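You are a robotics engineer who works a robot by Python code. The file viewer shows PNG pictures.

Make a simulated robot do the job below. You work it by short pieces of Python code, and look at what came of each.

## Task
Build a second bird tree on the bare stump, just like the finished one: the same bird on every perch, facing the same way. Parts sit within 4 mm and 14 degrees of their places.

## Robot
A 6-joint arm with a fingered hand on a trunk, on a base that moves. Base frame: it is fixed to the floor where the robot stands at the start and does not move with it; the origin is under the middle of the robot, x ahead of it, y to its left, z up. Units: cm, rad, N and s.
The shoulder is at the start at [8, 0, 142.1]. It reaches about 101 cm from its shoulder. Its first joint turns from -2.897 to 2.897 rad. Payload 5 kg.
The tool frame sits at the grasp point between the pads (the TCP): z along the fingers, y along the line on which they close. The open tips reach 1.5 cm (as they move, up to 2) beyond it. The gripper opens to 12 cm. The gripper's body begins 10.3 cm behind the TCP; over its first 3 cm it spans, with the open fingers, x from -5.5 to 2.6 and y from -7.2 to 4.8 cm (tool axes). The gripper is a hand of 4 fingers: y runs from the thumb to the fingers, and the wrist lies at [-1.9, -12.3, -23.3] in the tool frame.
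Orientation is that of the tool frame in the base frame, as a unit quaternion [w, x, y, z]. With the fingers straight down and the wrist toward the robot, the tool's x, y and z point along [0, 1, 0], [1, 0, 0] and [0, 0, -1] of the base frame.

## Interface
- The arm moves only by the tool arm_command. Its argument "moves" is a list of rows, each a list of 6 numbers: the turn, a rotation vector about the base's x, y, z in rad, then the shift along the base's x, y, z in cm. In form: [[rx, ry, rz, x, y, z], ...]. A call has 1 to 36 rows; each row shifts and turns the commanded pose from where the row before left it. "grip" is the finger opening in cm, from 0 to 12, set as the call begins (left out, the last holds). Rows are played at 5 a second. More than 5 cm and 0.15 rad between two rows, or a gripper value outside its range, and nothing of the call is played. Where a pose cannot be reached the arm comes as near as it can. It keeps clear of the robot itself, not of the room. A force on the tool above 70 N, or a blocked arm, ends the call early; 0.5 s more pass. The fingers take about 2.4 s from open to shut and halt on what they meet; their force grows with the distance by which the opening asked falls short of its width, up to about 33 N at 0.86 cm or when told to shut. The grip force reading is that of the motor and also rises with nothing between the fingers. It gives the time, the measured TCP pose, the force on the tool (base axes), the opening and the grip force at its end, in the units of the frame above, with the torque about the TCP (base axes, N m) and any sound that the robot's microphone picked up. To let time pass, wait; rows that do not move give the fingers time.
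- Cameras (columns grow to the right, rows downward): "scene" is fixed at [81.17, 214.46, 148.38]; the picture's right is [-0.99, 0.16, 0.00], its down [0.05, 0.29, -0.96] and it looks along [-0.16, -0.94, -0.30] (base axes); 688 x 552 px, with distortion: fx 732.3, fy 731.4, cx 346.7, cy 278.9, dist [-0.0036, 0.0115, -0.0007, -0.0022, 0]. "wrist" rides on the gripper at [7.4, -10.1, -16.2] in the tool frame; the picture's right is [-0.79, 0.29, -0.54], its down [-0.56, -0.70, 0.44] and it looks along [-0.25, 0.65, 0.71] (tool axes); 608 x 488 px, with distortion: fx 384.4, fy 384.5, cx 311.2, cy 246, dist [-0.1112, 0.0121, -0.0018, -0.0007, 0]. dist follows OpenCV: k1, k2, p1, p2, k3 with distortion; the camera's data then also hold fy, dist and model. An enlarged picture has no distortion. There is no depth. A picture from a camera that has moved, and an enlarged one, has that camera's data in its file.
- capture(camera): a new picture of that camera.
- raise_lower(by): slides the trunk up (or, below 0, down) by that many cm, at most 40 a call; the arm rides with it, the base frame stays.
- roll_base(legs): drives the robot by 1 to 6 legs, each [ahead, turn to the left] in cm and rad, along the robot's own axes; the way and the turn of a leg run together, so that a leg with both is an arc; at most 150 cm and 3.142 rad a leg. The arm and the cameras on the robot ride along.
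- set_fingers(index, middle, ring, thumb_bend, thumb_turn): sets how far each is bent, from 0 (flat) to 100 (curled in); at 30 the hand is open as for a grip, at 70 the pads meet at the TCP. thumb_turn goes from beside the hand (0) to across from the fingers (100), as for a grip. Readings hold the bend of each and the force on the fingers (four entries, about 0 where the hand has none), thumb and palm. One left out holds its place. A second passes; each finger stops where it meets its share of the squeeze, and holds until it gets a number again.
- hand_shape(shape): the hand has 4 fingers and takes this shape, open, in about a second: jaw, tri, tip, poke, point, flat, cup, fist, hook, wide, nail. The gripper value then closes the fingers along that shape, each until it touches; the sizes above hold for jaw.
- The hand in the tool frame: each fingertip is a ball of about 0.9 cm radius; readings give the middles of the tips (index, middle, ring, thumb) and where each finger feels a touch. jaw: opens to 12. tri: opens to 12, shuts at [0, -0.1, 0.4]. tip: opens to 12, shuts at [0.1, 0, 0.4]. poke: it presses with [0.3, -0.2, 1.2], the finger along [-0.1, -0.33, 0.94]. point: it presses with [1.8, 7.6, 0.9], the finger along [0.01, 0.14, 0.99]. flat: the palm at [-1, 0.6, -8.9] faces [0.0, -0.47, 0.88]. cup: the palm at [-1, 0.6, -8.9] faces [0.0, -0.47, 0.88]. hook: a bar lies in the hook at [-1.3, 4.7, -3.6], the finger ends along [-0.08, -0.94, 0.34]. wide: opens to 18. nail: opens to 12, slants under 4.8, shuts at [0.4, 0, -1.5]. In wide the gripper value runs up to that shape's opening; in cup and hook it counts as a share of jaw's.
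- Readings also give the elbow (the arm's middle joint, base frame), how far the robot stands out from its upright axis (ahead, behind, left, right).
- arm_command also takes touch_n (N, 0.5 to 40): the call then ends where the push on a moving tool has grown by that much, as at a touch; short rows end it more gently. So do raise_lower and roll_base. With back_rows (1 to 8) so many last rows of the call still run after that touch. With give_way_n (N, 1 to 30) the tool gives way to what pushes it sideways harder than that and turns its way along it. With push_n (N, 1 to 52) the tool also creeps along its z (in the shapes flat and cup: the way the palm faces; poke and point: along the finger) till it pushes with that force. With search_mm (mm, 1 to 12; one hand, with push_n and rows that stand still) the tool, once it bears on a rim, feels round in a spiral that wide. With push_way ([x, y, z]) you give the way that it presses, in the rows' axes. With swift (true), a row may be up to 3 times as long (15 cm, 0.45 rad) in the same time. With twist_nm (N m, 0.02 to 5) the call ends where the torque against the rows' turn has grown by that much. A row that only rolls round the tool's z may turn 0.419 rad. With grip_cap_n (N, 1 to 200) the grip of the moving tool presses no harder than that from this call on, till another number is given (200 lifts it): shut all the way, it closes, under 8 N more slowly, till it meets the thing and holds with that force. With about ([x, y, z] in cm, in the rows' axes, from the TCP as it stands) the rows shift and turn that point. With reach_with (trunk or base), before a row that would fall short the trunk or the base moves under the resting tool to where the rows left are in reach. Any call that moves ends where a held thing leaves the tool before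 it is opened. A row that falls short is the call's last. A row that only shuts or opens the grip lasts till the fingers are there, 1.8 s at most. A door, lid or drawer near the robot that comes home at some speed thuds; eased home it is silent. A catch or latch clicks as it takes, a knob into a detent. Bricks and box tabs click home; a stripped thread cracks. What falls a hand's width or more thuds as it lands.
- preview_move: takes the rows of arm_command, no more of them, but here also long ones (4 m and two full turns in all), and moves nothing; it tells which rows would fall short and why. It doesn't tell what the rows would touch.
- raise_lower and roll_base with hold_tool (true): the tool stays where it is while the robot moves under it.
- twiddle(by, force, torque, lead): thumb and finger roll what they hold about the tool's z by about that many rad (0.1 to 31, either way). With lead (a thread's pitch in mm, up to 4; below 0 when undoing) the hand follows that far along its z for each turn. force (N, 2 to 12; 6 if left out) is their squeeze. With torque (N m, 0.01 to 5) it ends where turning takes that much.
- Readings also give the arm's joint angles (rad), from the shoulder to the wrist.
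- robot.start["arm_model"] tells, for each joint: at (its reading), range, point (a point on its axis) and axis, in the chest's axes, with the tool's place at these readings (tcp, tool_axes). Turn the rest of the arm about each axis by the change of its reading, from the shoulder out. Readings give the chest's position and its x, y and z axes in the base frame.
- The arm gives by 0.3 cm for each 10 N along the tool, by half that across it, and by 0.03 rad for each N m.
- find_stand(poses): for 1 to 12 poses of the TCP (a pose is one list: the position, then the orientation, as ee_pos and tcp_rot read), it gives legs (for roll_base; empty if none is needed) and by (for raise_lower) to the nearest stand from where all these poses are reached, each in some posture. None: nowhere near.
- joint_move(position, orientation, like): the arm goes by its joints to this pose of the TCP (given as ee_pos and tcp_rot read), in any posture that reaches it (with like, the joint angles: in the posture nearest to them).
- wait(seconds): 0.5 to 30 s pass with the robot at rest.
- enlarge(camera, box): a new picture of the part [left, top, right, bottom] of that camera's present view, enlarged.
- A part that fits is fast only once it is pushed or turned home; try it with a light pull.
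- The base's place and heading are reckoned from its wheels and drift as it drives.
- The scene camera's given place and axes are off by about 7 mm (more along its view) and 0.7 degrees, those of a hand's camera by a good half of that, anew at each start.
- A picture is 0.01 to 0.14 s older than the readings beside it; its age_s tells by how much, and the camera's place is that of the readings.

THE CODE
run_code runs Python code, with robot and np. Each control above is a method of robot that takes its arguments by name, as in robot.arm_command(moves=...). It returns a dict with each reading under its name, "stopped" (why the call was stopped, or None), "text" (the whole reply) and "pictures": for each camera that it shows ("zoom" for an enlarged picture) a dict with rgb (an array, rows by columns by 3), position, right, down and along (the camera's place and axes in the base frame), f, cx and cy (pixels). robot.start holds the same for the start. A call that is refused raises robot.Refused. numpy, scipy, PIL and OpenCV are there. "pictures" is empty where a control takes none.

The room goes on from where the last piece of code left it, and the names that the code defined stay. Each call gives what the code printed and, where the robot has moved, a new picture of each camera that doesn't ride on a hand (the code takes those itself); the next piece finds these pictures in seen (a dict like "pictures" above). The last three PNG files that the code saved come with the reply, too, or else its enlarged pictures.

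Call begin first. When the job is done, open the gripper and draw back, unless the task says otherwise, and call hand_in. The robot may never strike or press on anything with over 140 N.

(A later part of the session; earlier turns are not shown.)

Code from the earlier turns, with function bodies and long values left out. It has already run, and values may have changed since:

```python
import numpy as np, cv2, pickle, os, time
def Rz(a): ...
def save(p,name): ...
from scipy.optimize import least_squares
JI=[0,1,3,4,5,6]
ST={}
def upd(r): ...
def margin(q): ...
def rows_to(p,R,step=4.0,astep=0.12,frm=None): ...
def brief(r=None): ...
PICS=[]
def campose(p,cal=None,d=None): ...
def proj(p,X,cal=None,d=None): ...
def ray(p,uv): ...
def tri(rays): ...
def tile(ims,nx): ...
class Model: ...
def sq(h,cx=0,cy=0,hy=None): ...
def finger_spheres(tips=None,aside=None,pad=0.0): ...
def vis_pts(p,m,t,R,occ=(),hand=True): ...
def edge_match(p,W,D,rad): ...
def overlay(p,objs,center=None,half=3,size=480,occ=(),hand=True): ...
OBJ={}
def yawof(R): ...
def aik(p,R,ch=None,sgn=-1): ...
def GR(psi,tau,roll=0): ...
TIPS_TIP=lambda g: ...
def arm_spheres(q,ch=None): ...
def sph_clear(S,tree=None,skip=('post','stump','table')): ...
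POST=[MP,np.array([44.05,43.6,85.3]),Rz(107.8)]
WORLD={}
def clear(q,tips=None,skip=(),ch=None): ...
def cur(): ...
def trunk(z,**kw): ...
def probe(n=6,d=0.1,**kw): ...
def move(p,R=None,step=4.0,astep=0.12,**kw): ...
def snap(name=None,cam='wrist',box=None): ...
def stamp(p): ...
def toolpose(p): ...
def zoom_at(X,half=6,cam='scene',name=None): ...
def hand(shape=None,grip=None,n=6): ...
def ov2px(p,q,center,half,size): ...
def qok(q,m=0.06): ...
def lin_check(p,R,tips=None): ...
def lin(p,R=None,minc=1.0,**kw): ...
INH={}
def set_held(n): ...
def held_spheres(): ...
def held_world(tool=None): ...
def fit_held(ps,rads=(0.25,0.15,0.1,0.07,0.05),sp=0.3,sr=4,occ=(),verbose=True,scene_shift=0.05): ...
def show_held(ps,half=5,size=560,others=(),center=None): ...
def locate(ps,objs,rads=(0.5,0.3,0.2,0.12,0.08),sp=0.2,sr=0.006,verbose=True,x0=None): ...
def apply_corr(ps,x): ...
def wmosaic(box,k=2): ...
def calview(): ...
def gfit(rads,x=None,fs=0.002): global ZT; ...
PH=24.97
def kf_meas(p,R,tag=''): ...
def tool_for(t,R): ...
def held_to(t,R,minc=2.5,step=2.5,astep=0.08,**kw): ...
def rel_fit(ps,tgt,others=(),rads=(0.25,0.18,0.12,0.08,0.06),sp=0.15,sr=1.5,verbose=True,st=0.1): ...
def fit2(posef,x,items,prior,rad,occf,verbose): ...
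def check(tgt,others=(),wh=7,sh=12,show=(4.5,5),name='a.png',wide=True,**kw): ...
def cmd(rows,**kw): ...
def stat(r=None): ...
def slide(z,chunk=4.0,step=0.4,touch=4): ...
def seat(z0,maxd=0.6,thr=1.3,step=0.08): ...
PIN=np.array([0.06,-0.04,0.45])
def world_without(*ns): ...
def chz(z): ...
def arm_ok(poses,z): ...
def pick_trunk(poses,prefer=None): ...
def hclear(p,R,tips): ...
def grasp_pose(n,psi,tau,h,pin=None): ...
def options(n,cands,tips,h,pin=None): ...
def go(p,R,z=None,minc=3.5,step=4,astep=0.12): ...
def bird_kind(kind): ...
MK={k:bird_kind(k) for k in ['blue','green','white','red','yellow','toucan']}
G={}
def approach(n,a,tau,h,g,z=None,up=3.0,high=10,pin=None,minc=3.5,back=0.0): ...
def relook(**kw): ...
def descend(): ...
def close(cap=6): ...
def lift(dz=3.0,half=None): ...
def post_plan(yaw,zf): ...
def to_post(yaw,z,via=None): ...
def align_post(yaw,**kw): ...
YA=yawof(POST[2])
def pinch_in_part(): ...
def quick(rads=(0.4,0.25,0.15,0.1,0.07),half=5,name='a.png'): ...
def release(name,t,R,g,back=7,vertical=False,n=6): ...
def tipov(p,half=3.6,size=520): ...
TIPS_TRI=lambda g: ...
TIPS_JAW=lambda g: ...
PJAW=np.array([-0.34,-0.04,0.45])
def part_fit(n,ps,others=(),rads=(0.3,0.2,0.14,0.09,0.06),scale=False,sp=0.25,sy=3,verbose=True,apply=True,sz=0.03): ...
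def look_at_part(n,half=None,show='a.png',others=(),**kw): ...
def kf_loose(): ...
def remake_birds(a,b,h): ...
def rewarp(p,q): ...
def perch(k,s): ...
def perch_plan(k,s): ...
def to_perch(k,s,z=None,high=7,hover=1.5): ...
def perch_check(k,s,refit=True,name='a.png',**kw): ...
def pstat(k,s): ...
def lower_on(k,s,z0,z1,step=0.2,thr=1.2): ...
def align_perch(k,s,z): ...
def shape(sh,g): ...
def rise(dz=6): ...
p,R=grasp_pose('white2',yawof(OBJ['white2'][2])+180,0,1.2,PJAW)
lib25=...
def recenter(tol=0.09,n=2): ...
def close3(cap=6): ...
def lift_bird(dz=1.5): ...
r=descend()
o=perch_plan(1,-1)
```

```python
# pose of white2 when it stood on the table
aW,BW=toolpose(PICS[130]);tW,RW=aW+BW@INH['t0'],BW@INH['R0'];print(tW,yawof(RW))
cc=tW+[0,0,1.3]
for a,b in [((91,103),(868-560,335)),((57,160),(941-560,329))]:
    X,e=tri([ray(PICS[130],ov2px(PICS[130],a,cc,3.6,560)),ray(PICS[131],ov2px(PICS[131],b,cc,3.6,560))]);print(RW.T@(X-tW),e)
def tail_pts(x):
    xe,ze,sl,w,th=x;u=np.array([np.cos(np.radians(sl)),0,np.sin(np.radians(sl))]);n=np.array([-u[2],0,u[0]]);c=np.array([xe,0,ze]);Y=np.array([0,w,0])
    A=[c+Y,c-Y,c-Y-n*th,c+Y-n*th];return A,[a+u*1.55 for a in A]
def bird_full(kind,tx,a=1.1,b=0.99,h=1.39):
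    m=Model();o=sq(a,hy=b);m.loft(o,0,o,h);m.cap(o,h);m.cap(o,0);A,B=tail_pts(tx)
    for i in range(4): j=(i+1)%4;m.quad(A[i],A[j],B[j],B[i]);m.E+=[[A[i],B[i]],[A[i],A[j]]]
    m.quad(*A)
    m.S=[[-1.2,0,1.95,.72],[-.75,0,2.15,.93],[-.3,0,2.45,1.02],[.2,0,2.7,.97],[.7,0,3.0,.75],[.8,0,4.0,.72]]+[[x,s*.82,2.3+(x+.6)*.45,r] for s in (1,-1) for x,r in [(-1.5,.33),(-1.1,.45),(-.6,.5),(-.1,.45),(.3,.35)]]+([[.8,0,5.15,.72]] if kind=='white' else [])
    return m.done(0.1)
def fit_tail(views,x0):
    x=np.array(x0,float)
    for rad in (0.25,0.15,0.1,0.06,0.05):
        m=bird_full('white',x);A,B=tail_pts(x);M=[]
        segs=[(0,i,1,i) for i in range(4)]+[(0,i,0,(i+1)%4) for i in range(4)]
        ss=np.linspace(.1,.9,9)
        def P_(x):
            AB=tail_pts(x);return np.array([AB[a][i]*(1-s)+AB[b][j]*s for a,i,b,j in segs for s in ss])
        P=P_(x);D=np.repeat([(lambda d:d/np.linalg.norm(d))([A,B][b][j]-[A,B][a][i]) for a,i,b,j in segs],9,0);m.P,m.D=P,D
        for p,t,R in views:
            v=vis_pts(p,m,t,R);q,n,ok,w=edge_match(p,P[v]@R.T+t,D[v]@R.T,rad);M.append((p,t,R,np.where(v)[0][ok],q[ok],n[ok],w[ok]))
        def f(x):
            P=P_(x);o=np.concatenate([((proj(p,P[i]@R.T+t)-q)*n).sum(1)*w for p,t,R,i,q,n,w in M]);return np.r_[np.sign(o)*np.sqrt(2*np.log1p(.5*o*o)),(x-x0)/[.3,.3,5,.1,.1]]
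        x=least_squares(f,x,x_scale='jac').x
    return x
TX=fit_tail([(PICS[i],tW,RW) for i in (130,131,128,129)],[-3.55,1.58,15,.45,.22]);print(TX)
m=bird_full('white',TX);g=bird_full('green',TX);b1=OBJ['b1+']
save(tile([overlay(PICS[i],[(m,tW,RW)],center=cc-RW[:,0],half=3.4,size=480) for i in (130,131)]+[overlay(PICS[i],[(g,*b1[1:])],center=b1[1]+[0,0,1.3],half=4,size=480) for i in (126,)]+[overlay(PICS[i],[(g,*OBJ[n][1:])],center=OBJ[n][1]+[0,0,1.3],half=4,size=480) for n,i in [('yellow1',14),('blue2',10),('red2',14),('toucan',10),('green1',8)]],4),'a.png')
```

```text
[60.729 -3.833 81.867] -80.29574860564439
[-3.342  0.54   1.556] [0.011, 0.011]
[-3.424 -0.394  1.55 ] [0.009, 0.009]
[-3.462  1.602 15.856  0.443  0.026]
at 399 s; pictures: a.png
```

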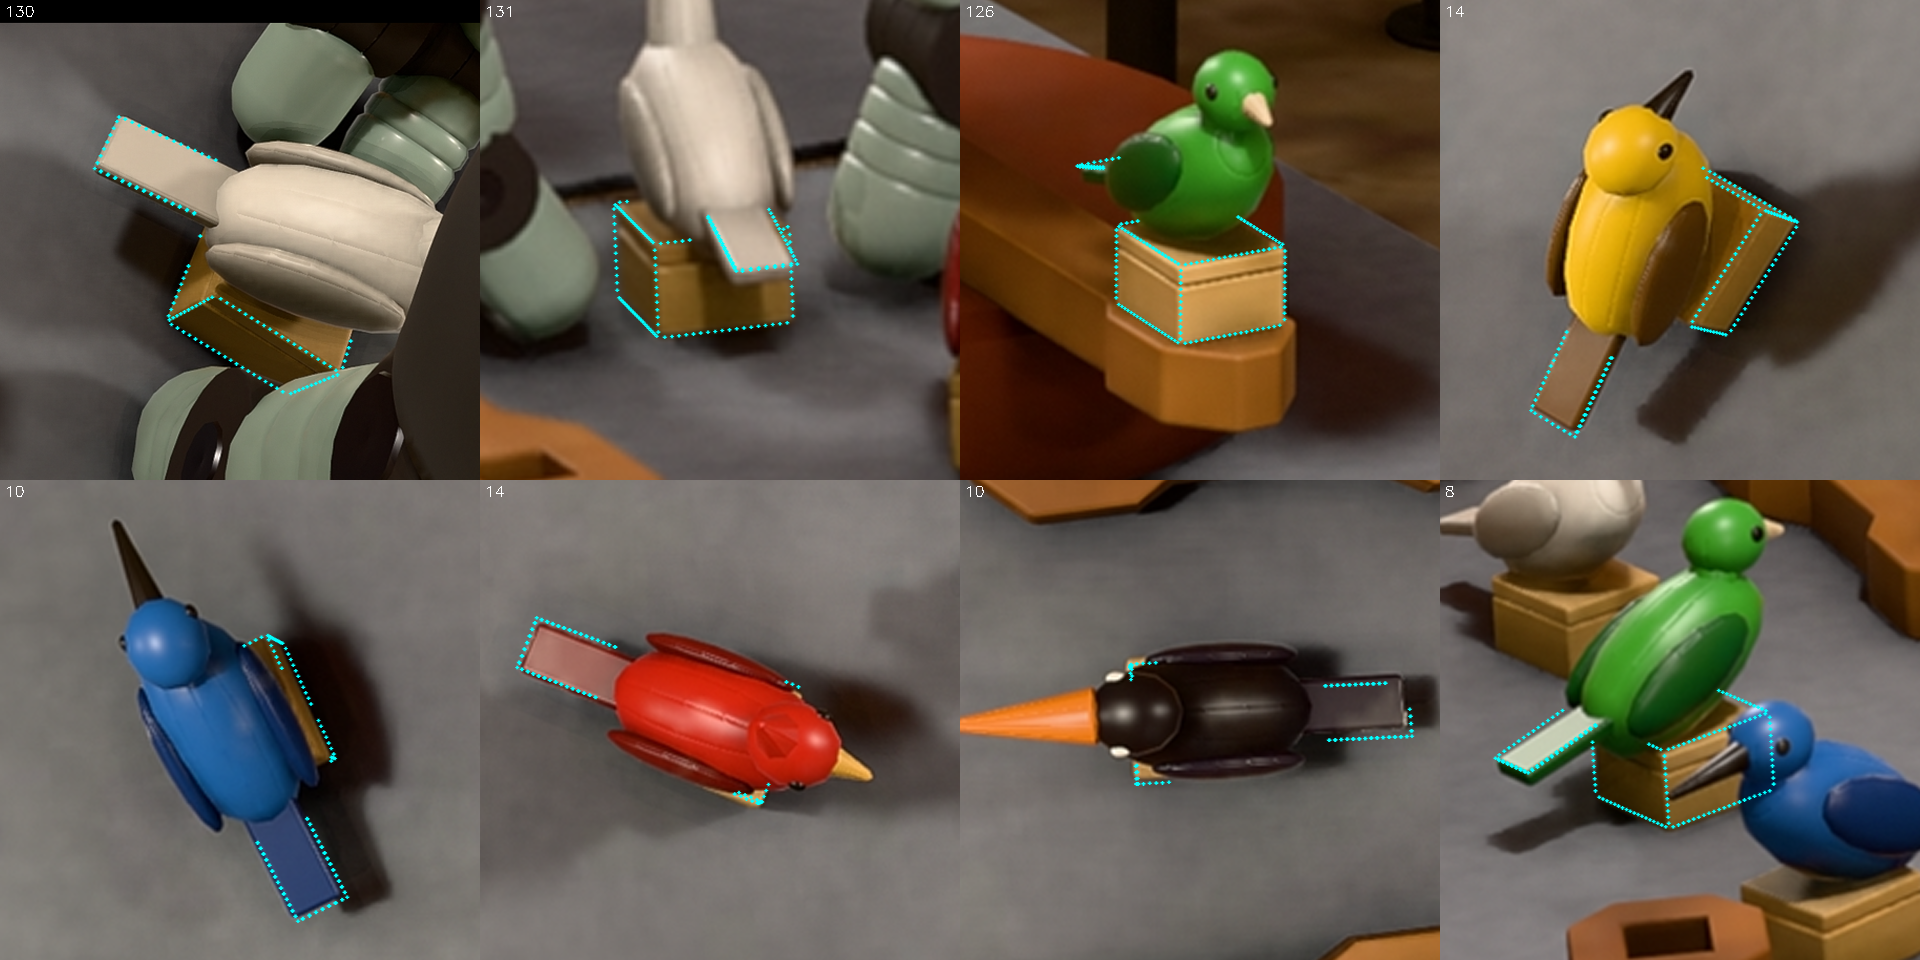

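```python
RW2=Rz(-1.2)@RW
TX=fit_tail([(PICS[i],tW,RW2) for i in (130,131,128,129)],[-3.4,1.57,16,.45,.22]);print(TX)
if abs(TX[4]-.22)>0.08: TX=np.array([-3.41,1.57,16,.45,.22])
for k,m in MK.items():
    mm=bird_full(k,TX);m.P,m.D,m.T,m.S=mm.P,mm.D,mm.T,mm.S
ps=[PICS[i] for i in (134,135,136)];tg=[OBJ['L1']];oth=[POST,OBJ['s1'],OBJ['b1+']]
rel_fit(ps,tg,oth,rads=(0.35,0.25,0.18,0.12,0.08,0.06),sp=0.15,sr=3,st=0.08)
save(tile(show_held(ps[:1],3.5,640,others=tg)+show_held(ps[1:2],3.5,640,others=tg),2),'a.png')
tp,Rp=perch(1,-1);t,R=held_world();print(Rp.T@(t-tp),yawof(R)-yawof(Rp),pinch_in_part())
```

```text
[-3.454  1.543 14.08   0.454  0.001]
   fit [(134, 76, 76, 0.88), (135, 88, 90, 0.35), (136, 75, 76, 0.36), (134, 70, 79, 0.91), (135, 405, 427, 0.34), (136, 240, 261, 0.45)]
in-hand change [-0.006  0.167 -0.027  1.394  0.628  2.677] tool [ 0.     0.029 -0.015] [-0.001  0.025  0.002] scene [-0.005  0.003 -0.005] 
 held at [47.886 31.586 88.402] yaw -75.31 tilt [1.528 0.468]
[-0.07  0.12  1.61] -2.0217446985285505 [array([-1.133,  0.919,  1.398]), array([-0.317, -1.164,  1.464])]
at 399 s; pictures: a.png
```

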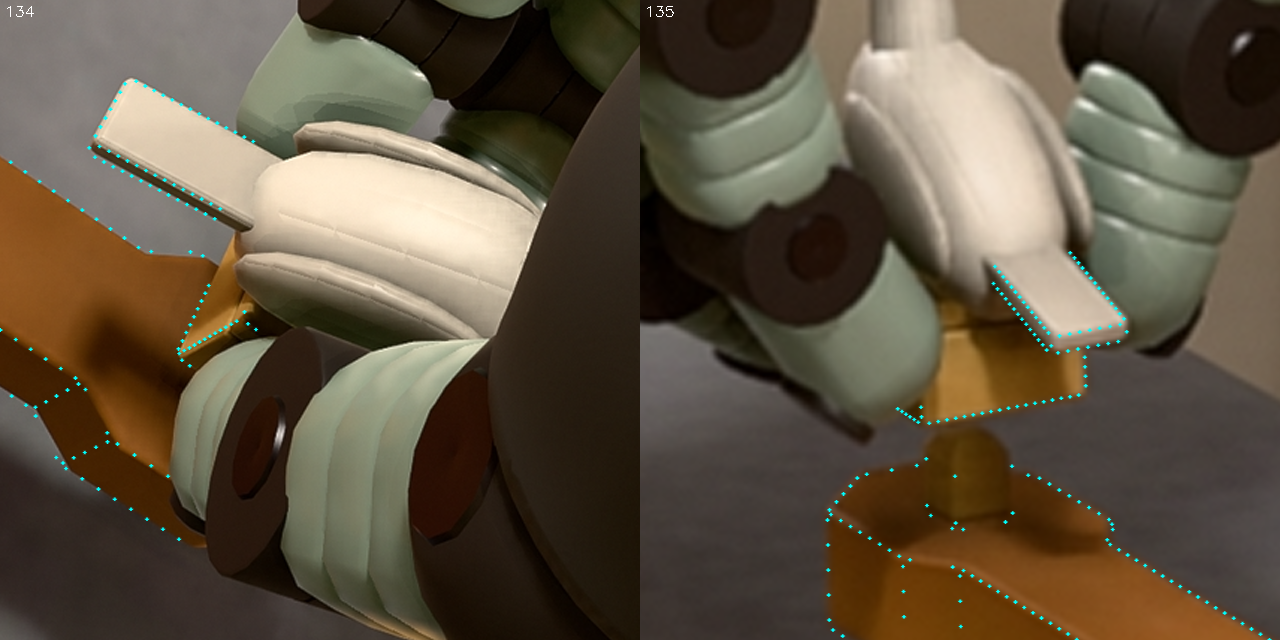

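```python
def put_on(k,s,tol=0.1):
    for i in range(3):
        align_perch(k,s,1.2);ps=perch_check(k,s,refit=False,name='b.png',sp=0.12,sr=2)
        tp,Rp=perch(k,s);t,R=held_world();e=t-tp
        if np.linalg.norm(e[:2])<tol: break
    if np.linalg.norm(e[:2])>0.2: return False
    cmd([[0,0,0,-0.7*e[0],-0.7*e[1],1.05-e[2]]])
    ok=lower_on(k,s,1.05,0.3,step=0.19);ps=perch_check(k,s,refit=False,sp=0.12,sr=2);return ok
print(put_on(1,-1))
```

```text
fit [(137, 77, 79, 0.93), (138, 90, 91, 0.34), (139, 78, 79, 0.32), (137, 65, 78, 0.63), (138, 415, 455, 0.34), (139, 245, 265, 0.49)]
in-hand change [ 0.028  0.004 -0.015  0.803  0.135  0.445] tool [-0.072 -0.043 -0.017] [ 0.134  0.063 -0.267] scene [-0.001  0.002 -0.005] 
 held at [47.698 31.467 87.983] yaw -74.04 tilt [ 0.883 -0.02 ]
offset from peg [-0.094 -0.018  1.191] in perch axes [-0.01  -0.095  1.191] dyaw -0.8
off [ 0.    -0.023  0.855] F [0.36, -0.53, -0.15] ff [3.0, 2.3, 0.1, 5.1] 
off [ 0.002 -0.02   0.663] F [0.1, 0.18, -0.2] ff [3.1, 2.3, 0.0, 5.4] 
off [ 0.005 -0.018  0.472] F [0.11, 0.17, -0.2] ff [3.1, 2.1, 0.0, 5.3] 
off [ 0.008 -0.015  0.292] F [-0.18, 0.18, -0.07] ff [3.1, 2.2, 0.1, 5.3] 
   fit [(140, 78, 79, 0.71), (141, 87, 89, 0.32), (142, 78, 79, 0.39), (140, 57, 66, 1.05), (141, 404, 436, 0.37), (142, 230, 250, 0.37)]
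in-hand change [-0.001  0.001  0.007 -0.06  -0.067  0.15 ] tool [ 0.042 -0.107 -0.004] [ 0.031  0.038 -0.077] scene [-0.012  0.005 -0.009] 
 held at [47.828 31.362 87.07 ] yaw -74.31 tilt [ 0.866 -0.049]
offset from peg [ 0.036 -0.123  0.277] in perch axes [ 0.128 -0.001  0.277] dyaw -1.0
True
at 406 s; pictures: scene, b.png, a.png
```

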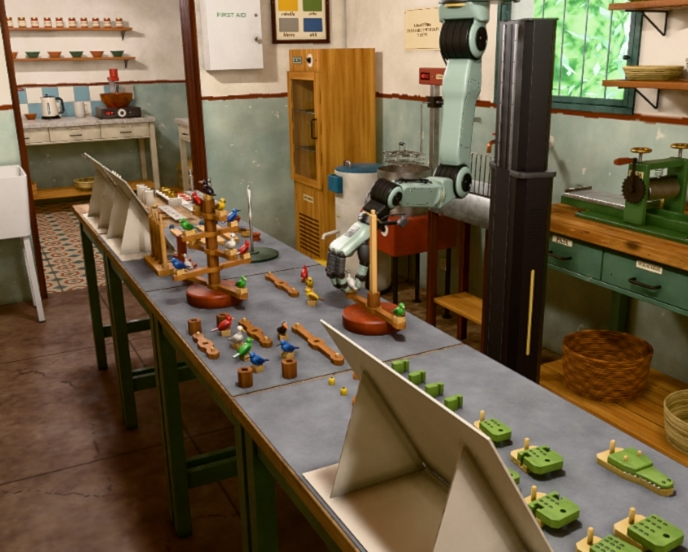

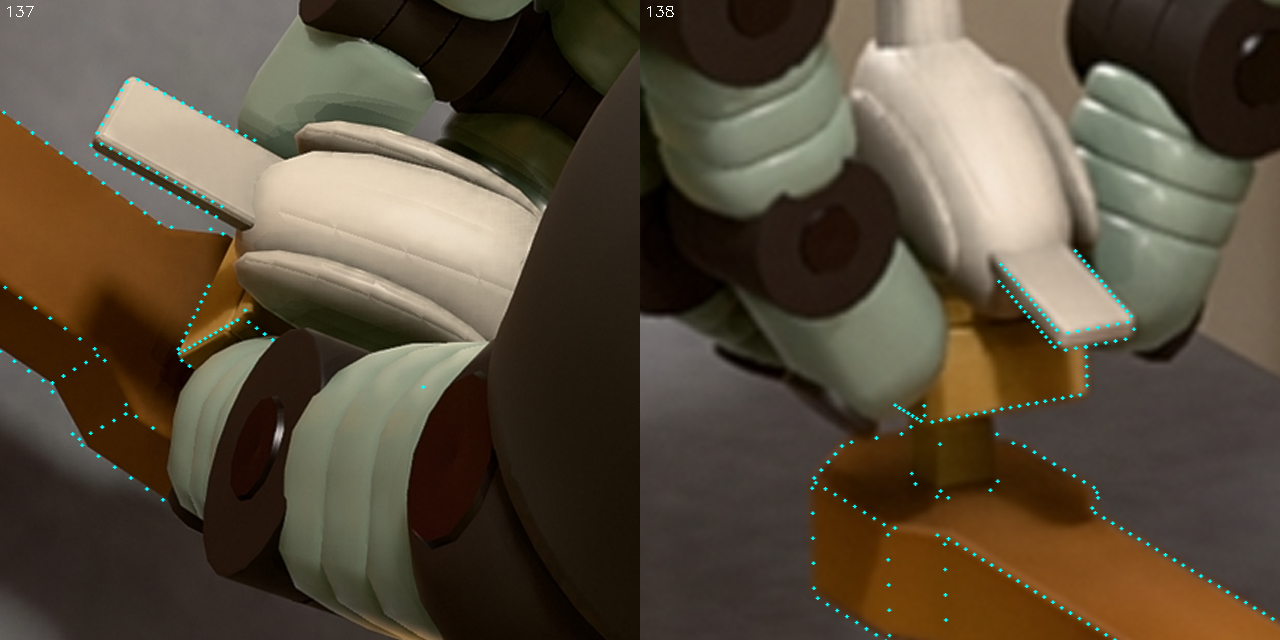

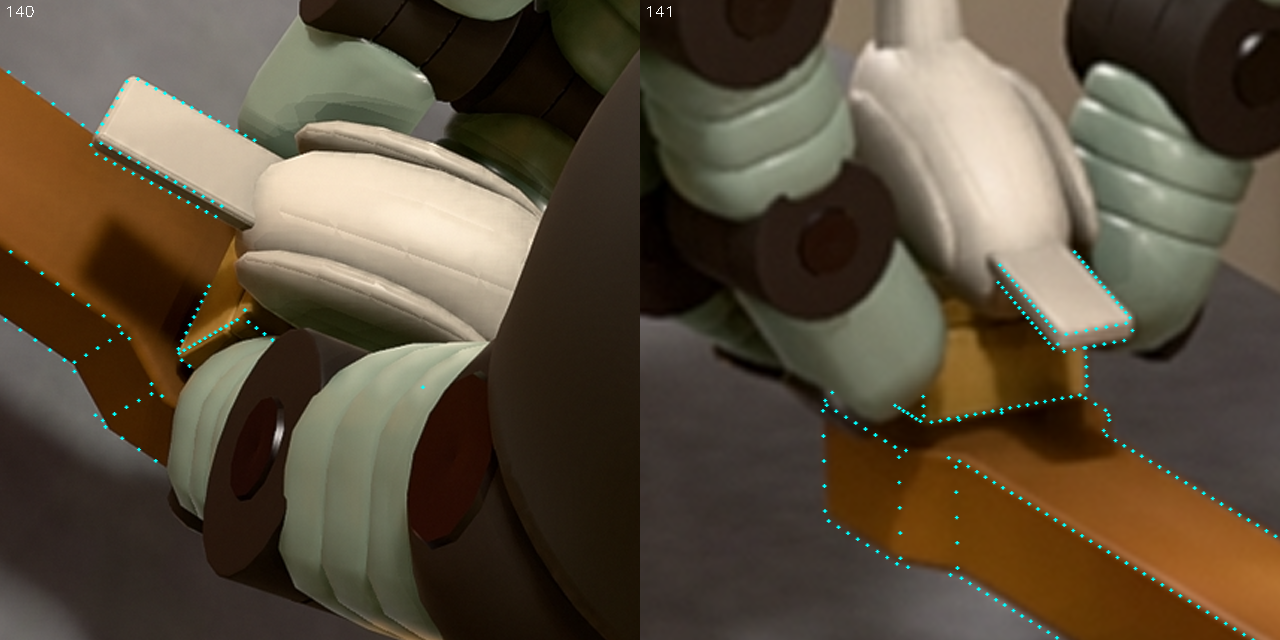

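```python
def finish(k,s,name):
    h=pstat(k,s);ok=lower_on(k,s,h,0.04,step=0.12,thr=0.9)
    release(name,*perch(k,s),3.6,back=7,vertical=True);kf_loose()
    return look_at_part(name,sz=0.1,others=[OBJ['L%d'%k]] if k<6 else [POST])
ps=finish(1,-1,'b1-')
def sphov(p,half=9,size=700,which=None):
    a,B=toolpose(p);S=finger_spheres(p['st']['fingertips']);W=S[:,:3]@B.T+a;cc=a-B[:,2]*4
    im=overlay(p,[],center=cc,half=half,size=size);c,R=campose(p);uv=proj(p,cc)[0];k=size/2/(half*p['f']/((cc-c)@R[:,2]));mk=np.zeros((size,size),np.uint8)
    for X,r in zip(W,S[:,3]):
        q=(proj(p,X)[0]-uv)*k+size/2;cv2.circle(mk,(int(q[0]),int(q[1])),int(r*p['f']/((X-c)@R[:,2])*k),255,-1)
    im[cv2.Canny(mk,50,100)>0]=(255,0,255);return im
save(tile([sphov(PICS[37]),sphov(PICS[68])],2),'b.png')
options('L2',[(0,30),(0,28)],TIPS_TIP(4.0),1.45)
```

```text
off [ 0.128 -0.001  0.277] F [-0.18, 0.18, -0.07] ff [3.1, 2.2, 0.1, 5.3] 
off [0.126 0.001 0.156] F [0.17, -0.94, -0.14] ff [2.8, 2.2, 0.0, 5.3] 
off [0.127 0.003 0.038] F [0.38, -0.66, 0.85] ff [3.0, 2.3, 0.0, 5.4] 
hand jaw 3.63 [58.0, 58.0, 58.0, 58.0, 100.0] [[0.8, 2.71, 0.52], [-1.42, 2.7, 0.45], [-3.54, 2.73, -0.02], [-0.03, -2.8, 0.32]]
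t 413.1 pos [47.75, 31.78, 96.09] F [0.8, -0.2, 0.2] T [0.03, -0.06, -0.01] open 3.63 gf 0.0 ff [0.1, 0.1, 0.0, 0.0, 0.1, 0.1] stop None
   fit [(143, 122, 122, 0.5), (144, 152, 155, 0.71), (145, 119, 122, 0.25), (143, 93, 126, 1.12), (145, 285, 323, 0.65)]
b1- moved [-0.027  0.039  0.1   -1.094] tool [-0.026  0.093  0.058] [-0.026  0.02   0.16 ]
L2 a 0 psi 107 tau 30 hand (0.43, 'toucan') [-3.4  3.5 -5.5] trunk (145, 3.7, np.float64(0.45))
L2 a 0 psi 107 tau 28 hand (0.58, 'toucan') [-3.4  3.5 -5.5] trunk (145, 3.1, np.float64(0.46))
at 413 s; pictures: scene, a.png, b.png
```

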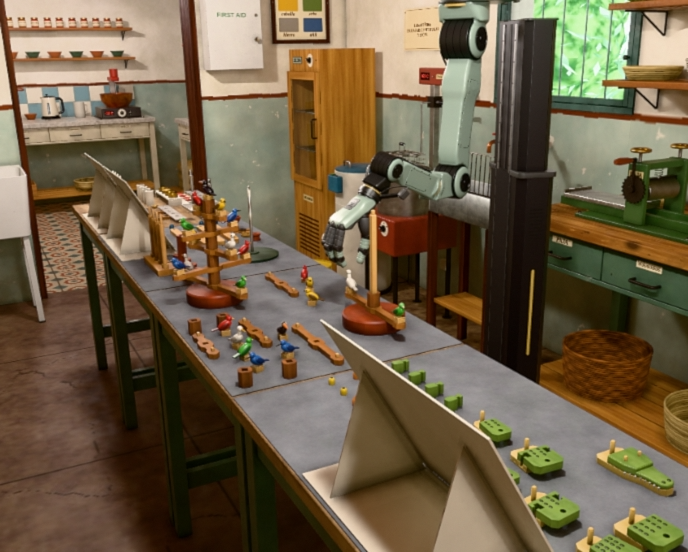

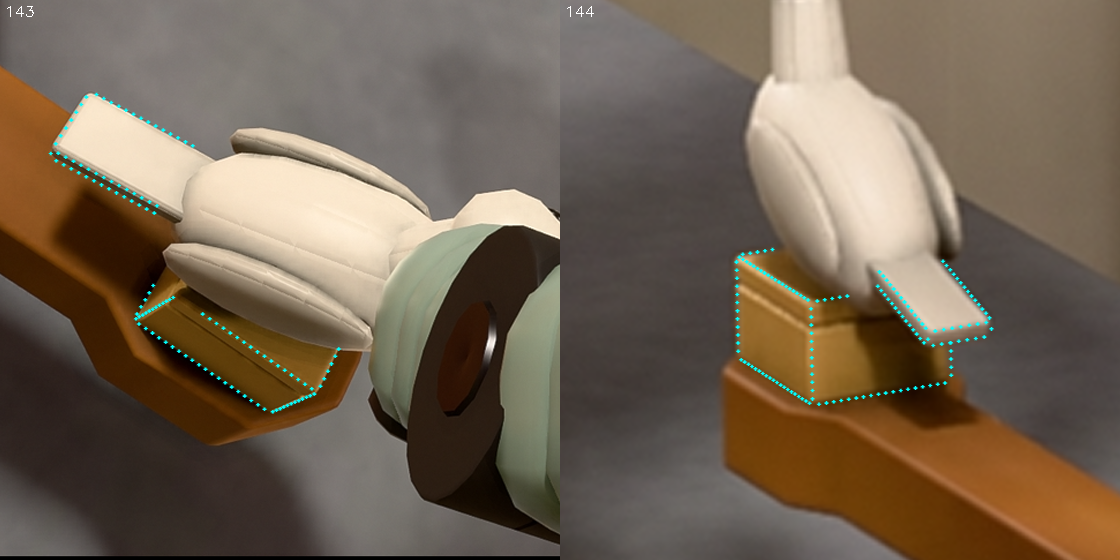

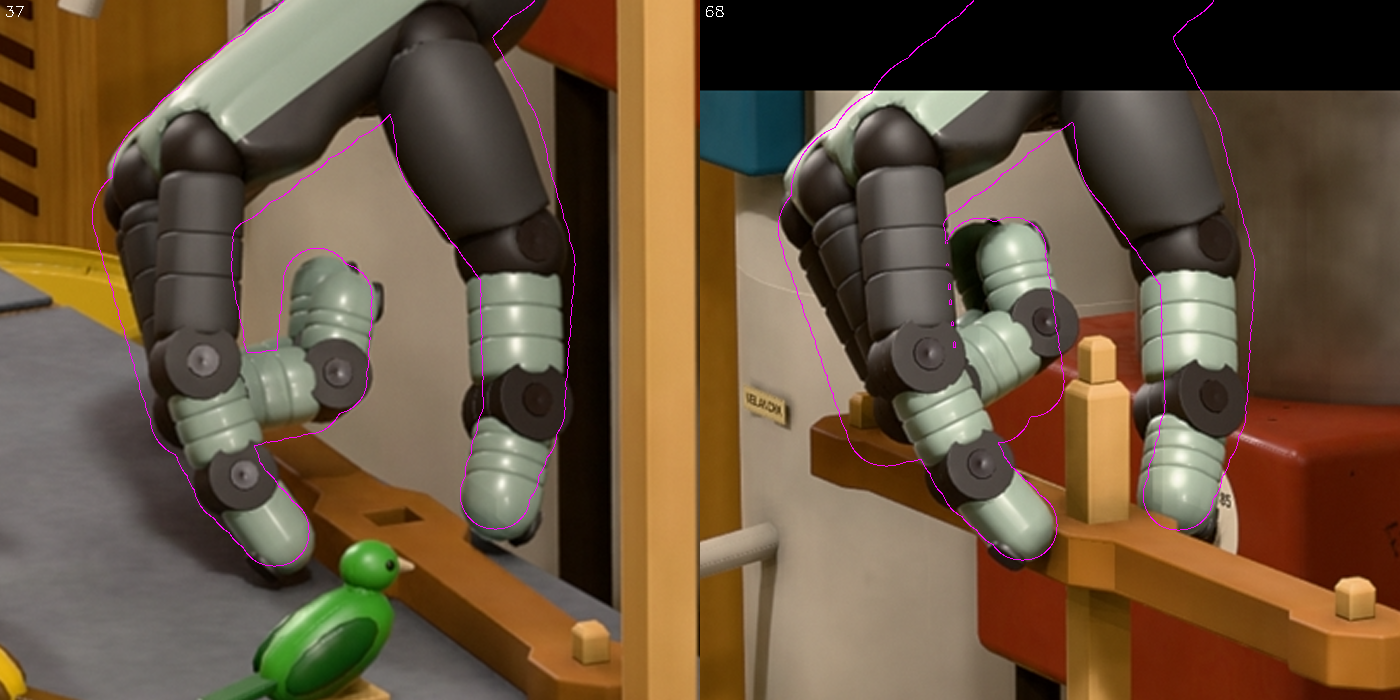

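```python
world_without('L2')
for psi in (17.4,197.4):
  for tau in (30,27):
    for bx in (0,-4,-8):
      o=[]
      for z,zt in ((29.5,155.7),(27.5,155.7),(20,150),(6.4,138)):
        R=GR(psi,tau);p=POST[1]+[0,0,z]-R@PIN;ch=(np.array([bx,0,zt]),np.eye(3));q=aik(p,R,ch)
        o.append('None' if q is None else '%s m%.2f c%.1f'%(np.round(q[JI],2) if z==27.5 else '',margin(q),sph_clear(arm_spheres(q,ch),WORLD['tree'],skip=('post',))[0]))
      print(psi,tau,bx,o)
for psi in (17.4,197.4):
    R=GR(psi,30);p=POST[1]+[0,0,6.4]-R@PIN;print(psi,hclear(p,R,TIPS_TIP(4.4)))
```

```text
17.4 30 0 [' m-0.12 c21.6', '[-1.21  0.49  1.52 -0.91 -2.09  2.21] m-0.09 c20.7', ' m-0.06 c16.5', ' m-0.03 c12.3']
17.4 30 -4 [' m-0.05 c22.3', '[-1.14  0.52  1.46 -0.9  -2.03  2.19] m-0.02 c21.3', ' m0.01 c16.8', ' m0.03 c12.3']
17.4 30 -8 [' m0.01 c22.8', '[-1.08  0.57  1.38 -0.88 -1.96  2.17] m0.04 c21.8', ' m0.07 c17.1', ' m0.10 c12.3']
17.4 27 0 [' m-0.14 c21.4', '[-1.19  0.51  1.51 -0.89 -2.12  2.17] m-0.11 c20.4', ' m-0.09 c16.1', ' m-0.06 c11.5']
17.4 27 -4 [' m-0.08 c22.0', '[-1.13  0.55  1.44 -0.87 -2.06  2.15] m-0.05 c21.0', ' m-0.02 c16.5', ' m0.01 c11.6']
17.4 27 -8 [' m-0.02 c22.7', '[-1.07  0.59  1.36 -0.85 -1.99  2.14] m0.02 c21.6', ' m0.05 c16.9', ' m0.07 c11.6']
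197.4 30 0 [' m0.02 c19.6', '[-0.6   0.73  1.09  0.84 -1.95 -0.82] m0.06 c18.6', ' m0.09 c14.0', ' m0.12 c9.7']
197.4 30 -4 [' m0.07 c20.5', '[-0.57  0.85  0.86  0.81 -1.9  -0.93] m0.11 c19.5', ' m0.14 c14.6', ' m0.18 c9.5']
197.4 30 -8 [' m0.16 c22.0', '[-0.54  1.03  0.49  0.77 -1.79 -1.09] m0.22 c21.0', ' m0.30 c15.9', 'None']
197.4 27 0 [' m0.03 c19.7', '[-0.6   0.7   1.16  0.82 -1.95 -0.83] m0.06 c18.7', ' m0.09 c14.1', ' m0.12 c9.5']
197.4 27 -4 [' m0.07 c20.5', '[-0.57  0.81  0.96  0.8  -1.9  -0.93] m0.10 c19.5', ' m0.14 c14.5', ' m0.17 c9.2']
197.4 27 -8 [' m0.14 c21.7', '[-0.54  0.96  0.66  0.76 -1.82 -1.06] m0.19 c20.7', ' m0.23 c15.3', ' m0.28 c9.2']
17.4 (1.23, 's1', array([ 0. , -3.1,  0.4]))
197.4 (1.23, 's1', array([ 0. , -3.1,  0.4]))
at 413 s; pictures: none, as the robot has not moved
```

```python
OBJ['b1-'][1][2]=OBJ['b1+'][1][2]=OBJ['L1'][1][2]+1.39;world_without()
rise(6)
p,R=grasp_pose('L2',yawof(OBJ['L2'][2]),29,1.45);go(p+[0,0,20],R,145)
shape('tip',4.0)
ps=approach('L2',0,29,1.47,4.0,up=3.0,high=12)
```

```text
hand tip 4.11 [56.0, 93.0, 95.0, 57.0, 100.0] [[-0.08, 2.88, 0.53], [-1.14, -0.42, -5.41], [-3.27, -0.91, -6.61], [0.03, -3.13, 0.44]]
way down (1.8443117322443083, 'parts')
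   fit [(146, 153, 164, 0.4), (147, 364, 381, 0.35)]
L2 moved [ 0.024  0.034 -0.029  0.028] tool [-0.065  0.157  0.11 ] [ 0.016 -0.002 -0.01 ]
at 430 s; pictures: scene, a.png
```

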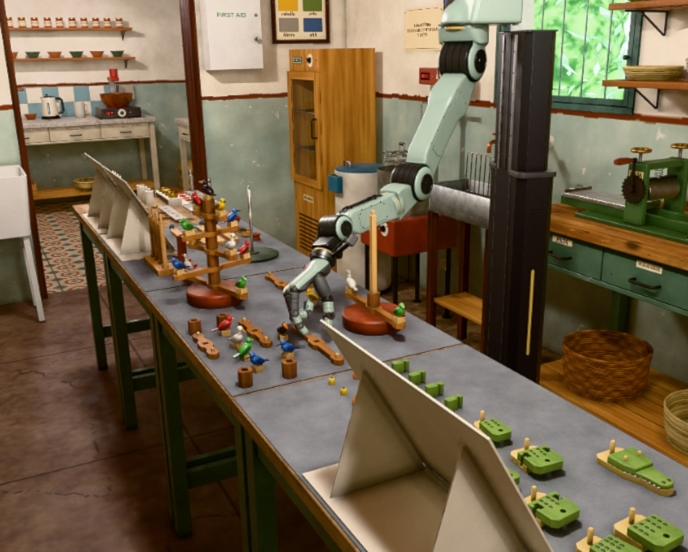

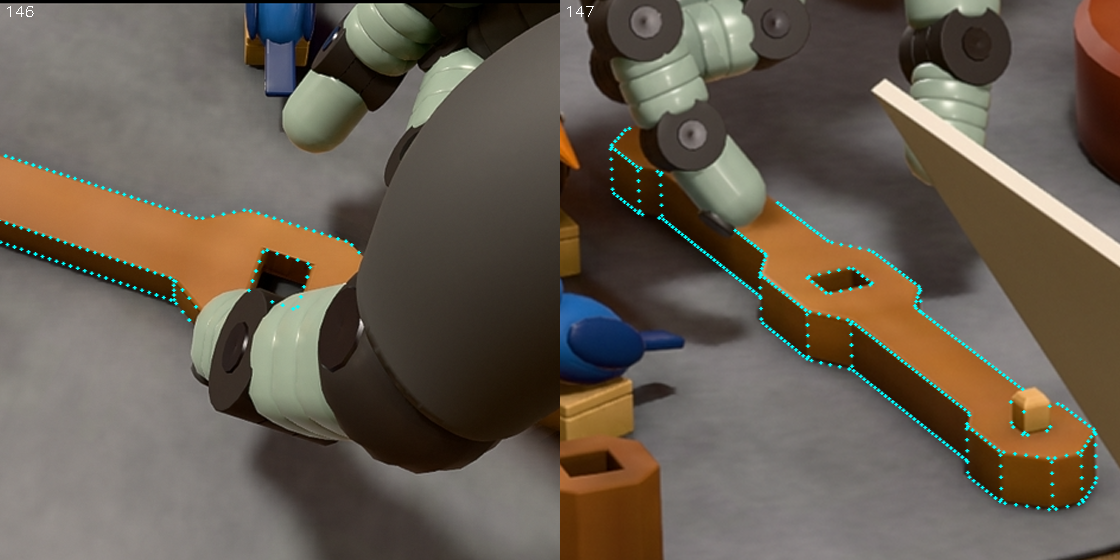

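```python
lib26=r'''
def feel_table(maxd=0.45):
    for i in range(int(maxd/0.07)):
        ff=ST['finger forces']
        if max(ff[:5])>0.35: break
        cmd([[0,0,0,0,0,-0.07],[0]*6,[0]*6])
    h=(cur()[0]+cur()[1]@PIN)[2]-OBJ[G['n']][1][2];print('touch at pinch height %.2f'%h,ST['finger forces'])
    for i in range(4):
        cmd([[0,0,0,0,0,0.06],[0]*6,[0]*6])
        if max(ST['finger forces'][:5])<0.3: break
    G['h']=(cur()[0]+cur()[1]@PIN)[2]-OBJ[G['n']][1][2];print('grip height %.2f'%G['h'])
def pinch_in_part():
    tt=ST.get('touch');c=[np.array(tt[i]) for i in (0,1,3) if tt[i]] if tt and tt[0] and tt[3] else [np.array(ST['fingertips'][i]) for i in (0,3)]
    return [INH['R'].T@(x-INH['t']) for x in c]
'''
open('lib26.py','w').write(lib26); exec(lib26)
G['h']=1.6;r=descend();recenter(0.06)
if not r['stopped']:
    feel_table();close(6);ps=lift(2);print(pinch_in_part())
```

```text
hand clearance (0.54, 'toucan', array([-3.4,  3.5, -5.5]))
t 432.2 pos [60.67, 54.4, 83.66] F [0.1, 0.4, -1.2] T [-0.02, -0.02, -0.01] open 4.11 gf 0.0 ff [0.0, 0.2, 0.0, 0.0, 0.0, 0.0] stop None
   fit [(148, 185, 193, 0.34), (149, 303, 311, 0.36)]
L2 moved [-0.003  0.019  0.     0.006] tool [ 0.039 -0.161 -0.027] [-0.014 -0.007  0.02 ]
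grasp error (tool axes) [-0.187 -0.012 -0.068] z -0.03
   fit [(150, 180, 190, 0.36), (151, 302, 311, 0.38)]
L2 moved [-0.001 -0.01  -0.004 -0.005] tool [-0.003  0.09   0.052] [-0.012 -0.009  0.021]
grasp error (tool axes) [ 0.073  0.027 -0.016] z 0.05
touch at pinch height 1.40 [0.1, 0.1, 0.0, 0.0, 2.0, 0.1]
grip height 1.52
t 440.4 pos [60.51, 54.62, 83.67] F [0.2, -0.7, -0.8] T [-0.01, -0.01, 0.01] open 2.76 gf 6.0 ff [6.1, 0.1, 0.1, 0.1, 6.0, 0.0] stop None
[[0.19, 2.3, 0.55], [-1.12, -0.3, -6.88], [-3.24, -0.66, -7.77], [-0.02, -2.23, 0.34]] [[0.08, 1.67, 0.48], None, None, [-0.04, -1.53, 0.42]]
t 442.7 pos [60.58, 54.52, 85.52] F [0.0, 0.2, -0.2] T [0.04, 0.02, -0.03] open 2.76 gf 6.1 ff [6.0, 0.2, 0.0, 0.1, 6.1, 0.1] stop None
[[0.19, 2.3, 0.55], [-1.12, -0.3, -6.88], [-3.24, -0.66, -7.77], [-0.02, -2.23, 0.34]] [[0.04, 1.67, 0.55], None, None, [-0.04, -1.49, 0.44]]
   fit [(152, 130, 131, 0.41), (153, 253, 285, 0.4), (154, 245, 258, 0.2)]
held: change [ 0.084  0.2   -0.029  1.358  0.106  0.055] scene shift [-0.004  0.034 -0.095] | in tool [-0.591  0.132  1.747] | world [60.56  55.063 83.892] yaw 108.06 tilt [1.186 0.287]
[array([-0.041, -1.509,  1.385]), array([-0.129,  1.653,  1.377])]
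at 443 s; pictures: scene, b.png, a.png
```

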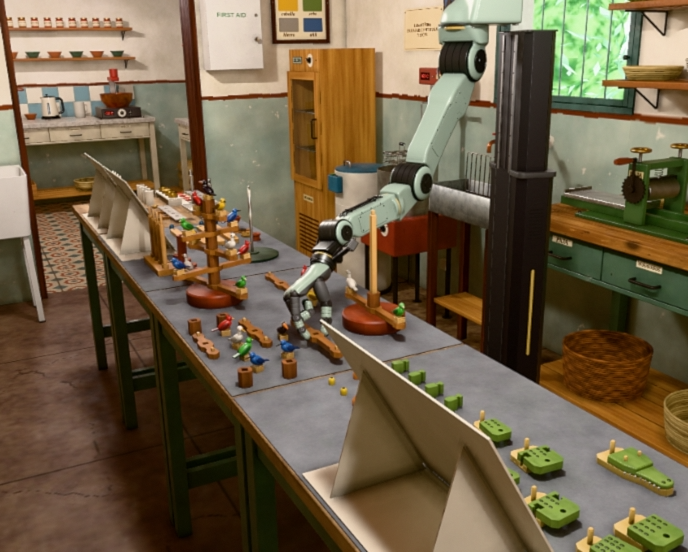

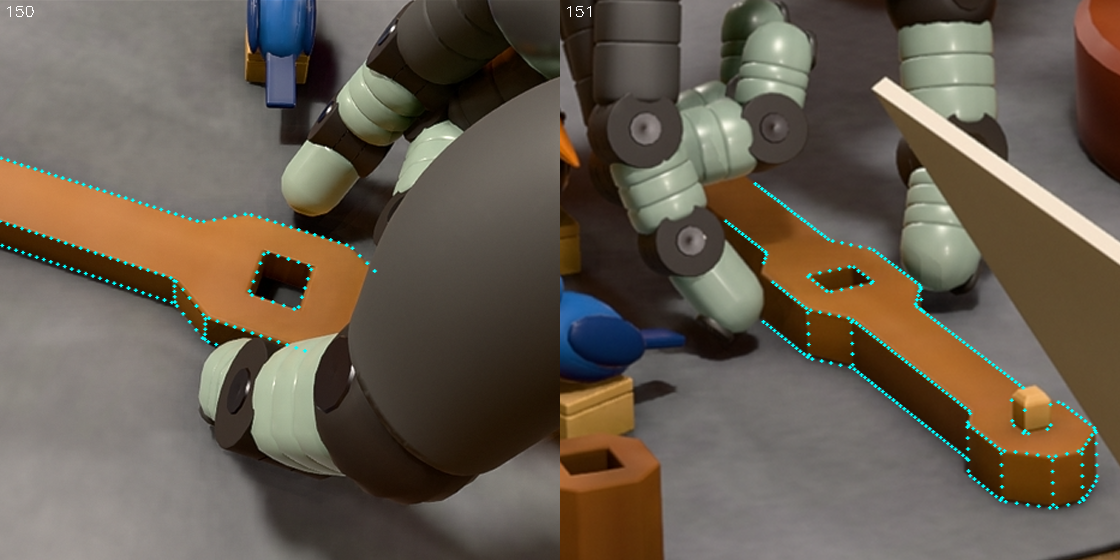

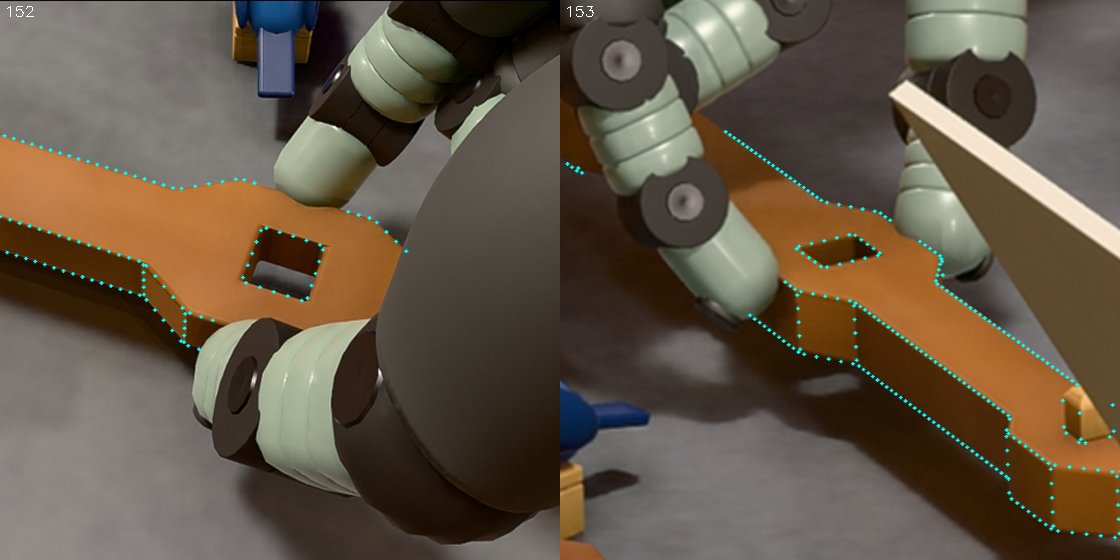

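```python
lin(cur()[0]+[0,0,8],step=2,minc=0.1);trunk(155.7);probe(2)
held_to([60,52,115],108,minc=2)
held_to([60,52,115],150,minc=2);held_to([58,52,115],YA+90,minc=2)
for X in ([52,52,114],[47,50,113],[*POST[1][:2],112.3]):
    q=aik(*tool_for(np.array(X,float),Rz(YA+90)));print(X,q,margin(q))
quick(half=7,rads=(0.3,0.2,0.12,0.07));print(pinch_in_part())
```

```text
Traceback (most recent call last):
  File "code87", line 4, in <module>
    held_to([60,52,115],150,minc=2);held_to([58,52,115],YA+90,minc=2)
                                    ~~~~~~~^^^^^^^^^^^^^^^^^^^^^^^^^^
RuntimeError: line leaves reach at [ 59.346  51.809 116.82 ] None
at 451 s; pictures: scene
```

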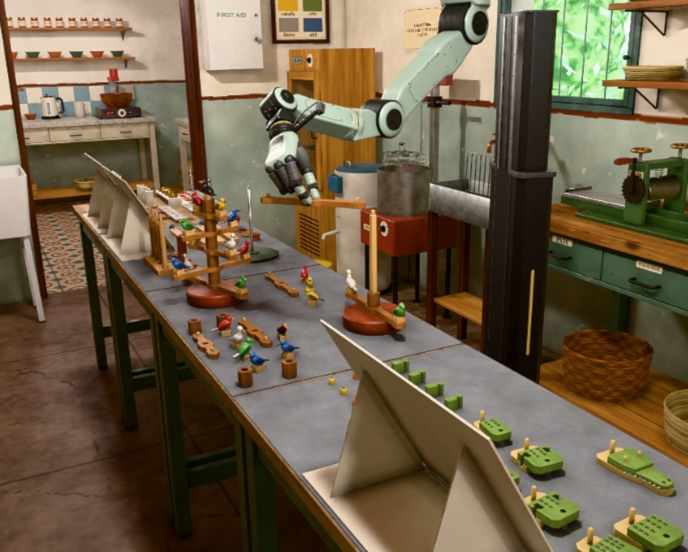

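```python
for X,y in (([52,51,114.5],165),([48,50,114],180),([45,49,113.5],YA+90),([44,47,113],YA+90),([*POST[1][:2],112.4],YA+90),([*POST[1][:2],111],YA+90),([*POST[1][:2],105],YA+90),([*POST[1][:2],100],YA+90)):
    q=aik(*tool_for(np.array(X,float),Rz(y)));print(X,y,q,None if q is None else (round(margin(q),3),clear(q)))
quick(half=7,rads=(0.3,0.2,0.12,0.07));print(pinch_in_part())
```

```text
[52, 51, 114.5] 165 [-0.583  0.743  0.     1.165  0.768 -1.598 -0.4  ] (0.409, (8.182584101394733, 'parts'))
[48, 50, 114] 180 [-0.61   0.769  0.     1.102  0.825 -1.731 -0.584] (0.276, (5.463922772438078, 'parts'))
[45, 49, 113.5] 197.37483123433745 [-0.65   0.843  0.     0.943  0.838 -1.863 -0.823] (0.144, (3.6176419709778833, 'parts'))
[44, 47, 113] 197.37483123433745 [-0.635  0.773  0.     1.065  0.851 -1.908 -0.793] (0.099, (1.9112193047728017, 'parts'))
[np.float64(44.134453988687305), np.float64(43.649902122794), 112.4] 197.37483123433745 [-0.591  0.714  0.     1.159  0.863 -1.963 -0.794] (0.044, (0.9534007968129059, 'parts'))
[np.float64(44.134453988687305), np.float64(43.649902122794), 111] 197.37483123433745 [-0.591  0.706  0.     1.131  0.852 -1.94  -0.823] (0.067, (0.07562737522730784, 'parts'))
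[np.float64(44.134453988687305), np.float64(43.649902122794), 105] 197.37483123433745 [-0.591  0.692  0.     0.981  0.813 -1.83  -0.95 ] (0.177, (-0.20942096933163698, 'parts'))
[np.float64(44.134453988687305), np.float64(43.649902122794), 100] 197.37483123433745 [-0.591  0.71   0.     0.801  0.789 -1.717 -1.069] (0.291, (-0.17873251001006218, 'parts'))
   fit [(155, 127, 132, 0.72), (156, 380, 409, 0.43)]
held: change [ 0.06  -0.083 -0.103 -0.054  0.151  0.791] scene shift [ 0.044 -0.002  0.096] | in tool [-0.528  0.043  1.645] | world [ 59.986  51.939 115.113] yaw 149.40 tilt [0.447 0.119]
[array([ 0.027, -1.501,  1.347]), array([-0.124,  1.679,  1.342])]
at 451 s; pictures: a.png
```

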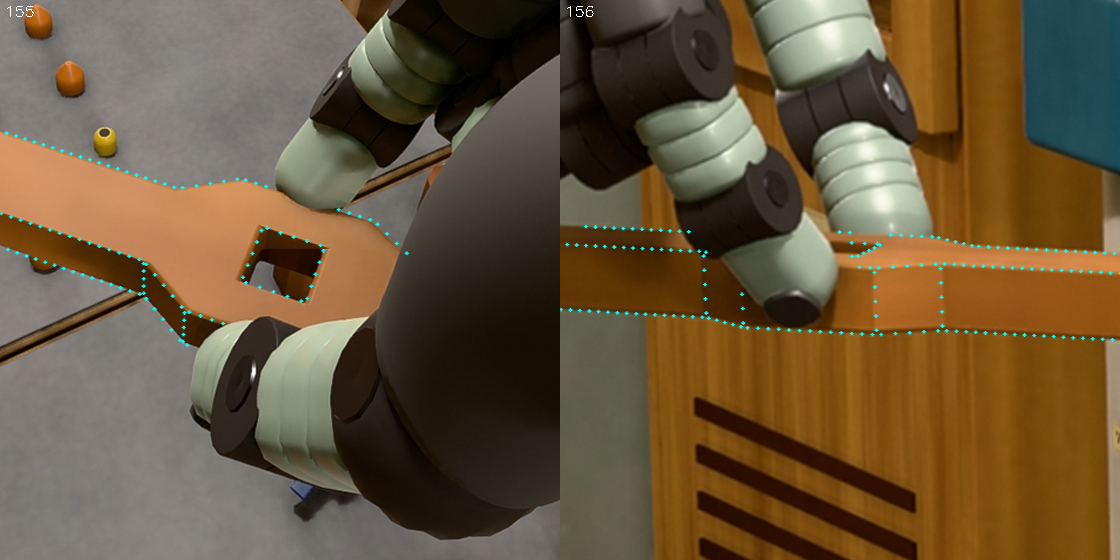

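```python
for X,y in (([52,51,114.5],165),([48,50,114],180),([45,49,113.5],YA+90),([44,47,113],YA+90)): held_to(X,y,minc=1.2)
p,B=tool_for(POST[1]+[0,0,PH+1.75],Rz(YA+90));print(robot.preview_move(moves=rows_to(p,B,1))['text'][:200])
held_to(POST[1]+[0,0,PH+1.75],YA+90,minc=0.4,step=1);kf_loose();probe(4);print(ST['joint angles'])
ps=align_post(YA+90)
```

```text
every row is in reach
fingertips at the last pose, as now bent (base frame): [[43.5, 45.8, 113.5], [48.7, 44.6, 119.5], [51.1, 45.1, 119.1], [45.0, 41.4, 113.5]]
[-0.592, 0.721, 0.0, 1.133, 0.86, -1.96, -0.822]
   fit [(157, 107, 113, 0.54), (158, 372, 411, 0.48), (159, 244, 259, 0.2), (157, 62, 64, 0.29), (158, 199, 199, 0.33), (159, 305, 337, 0.31)]
in-hand change [-0.048  0.019  0.039 -0.116 -0.016 -0.892] tool [-0.135  0.008  0.164] [ 0.013 -0.077 -0.123] scene [0.044 0.002 0.021] 
 held at [ 44.101  43.719 112.246] yaw -161.84 tilt [ 0.08  -0.422]
offset [-0.033  0.069 26.753]
at 460 s; pictures: scene, a.png
```

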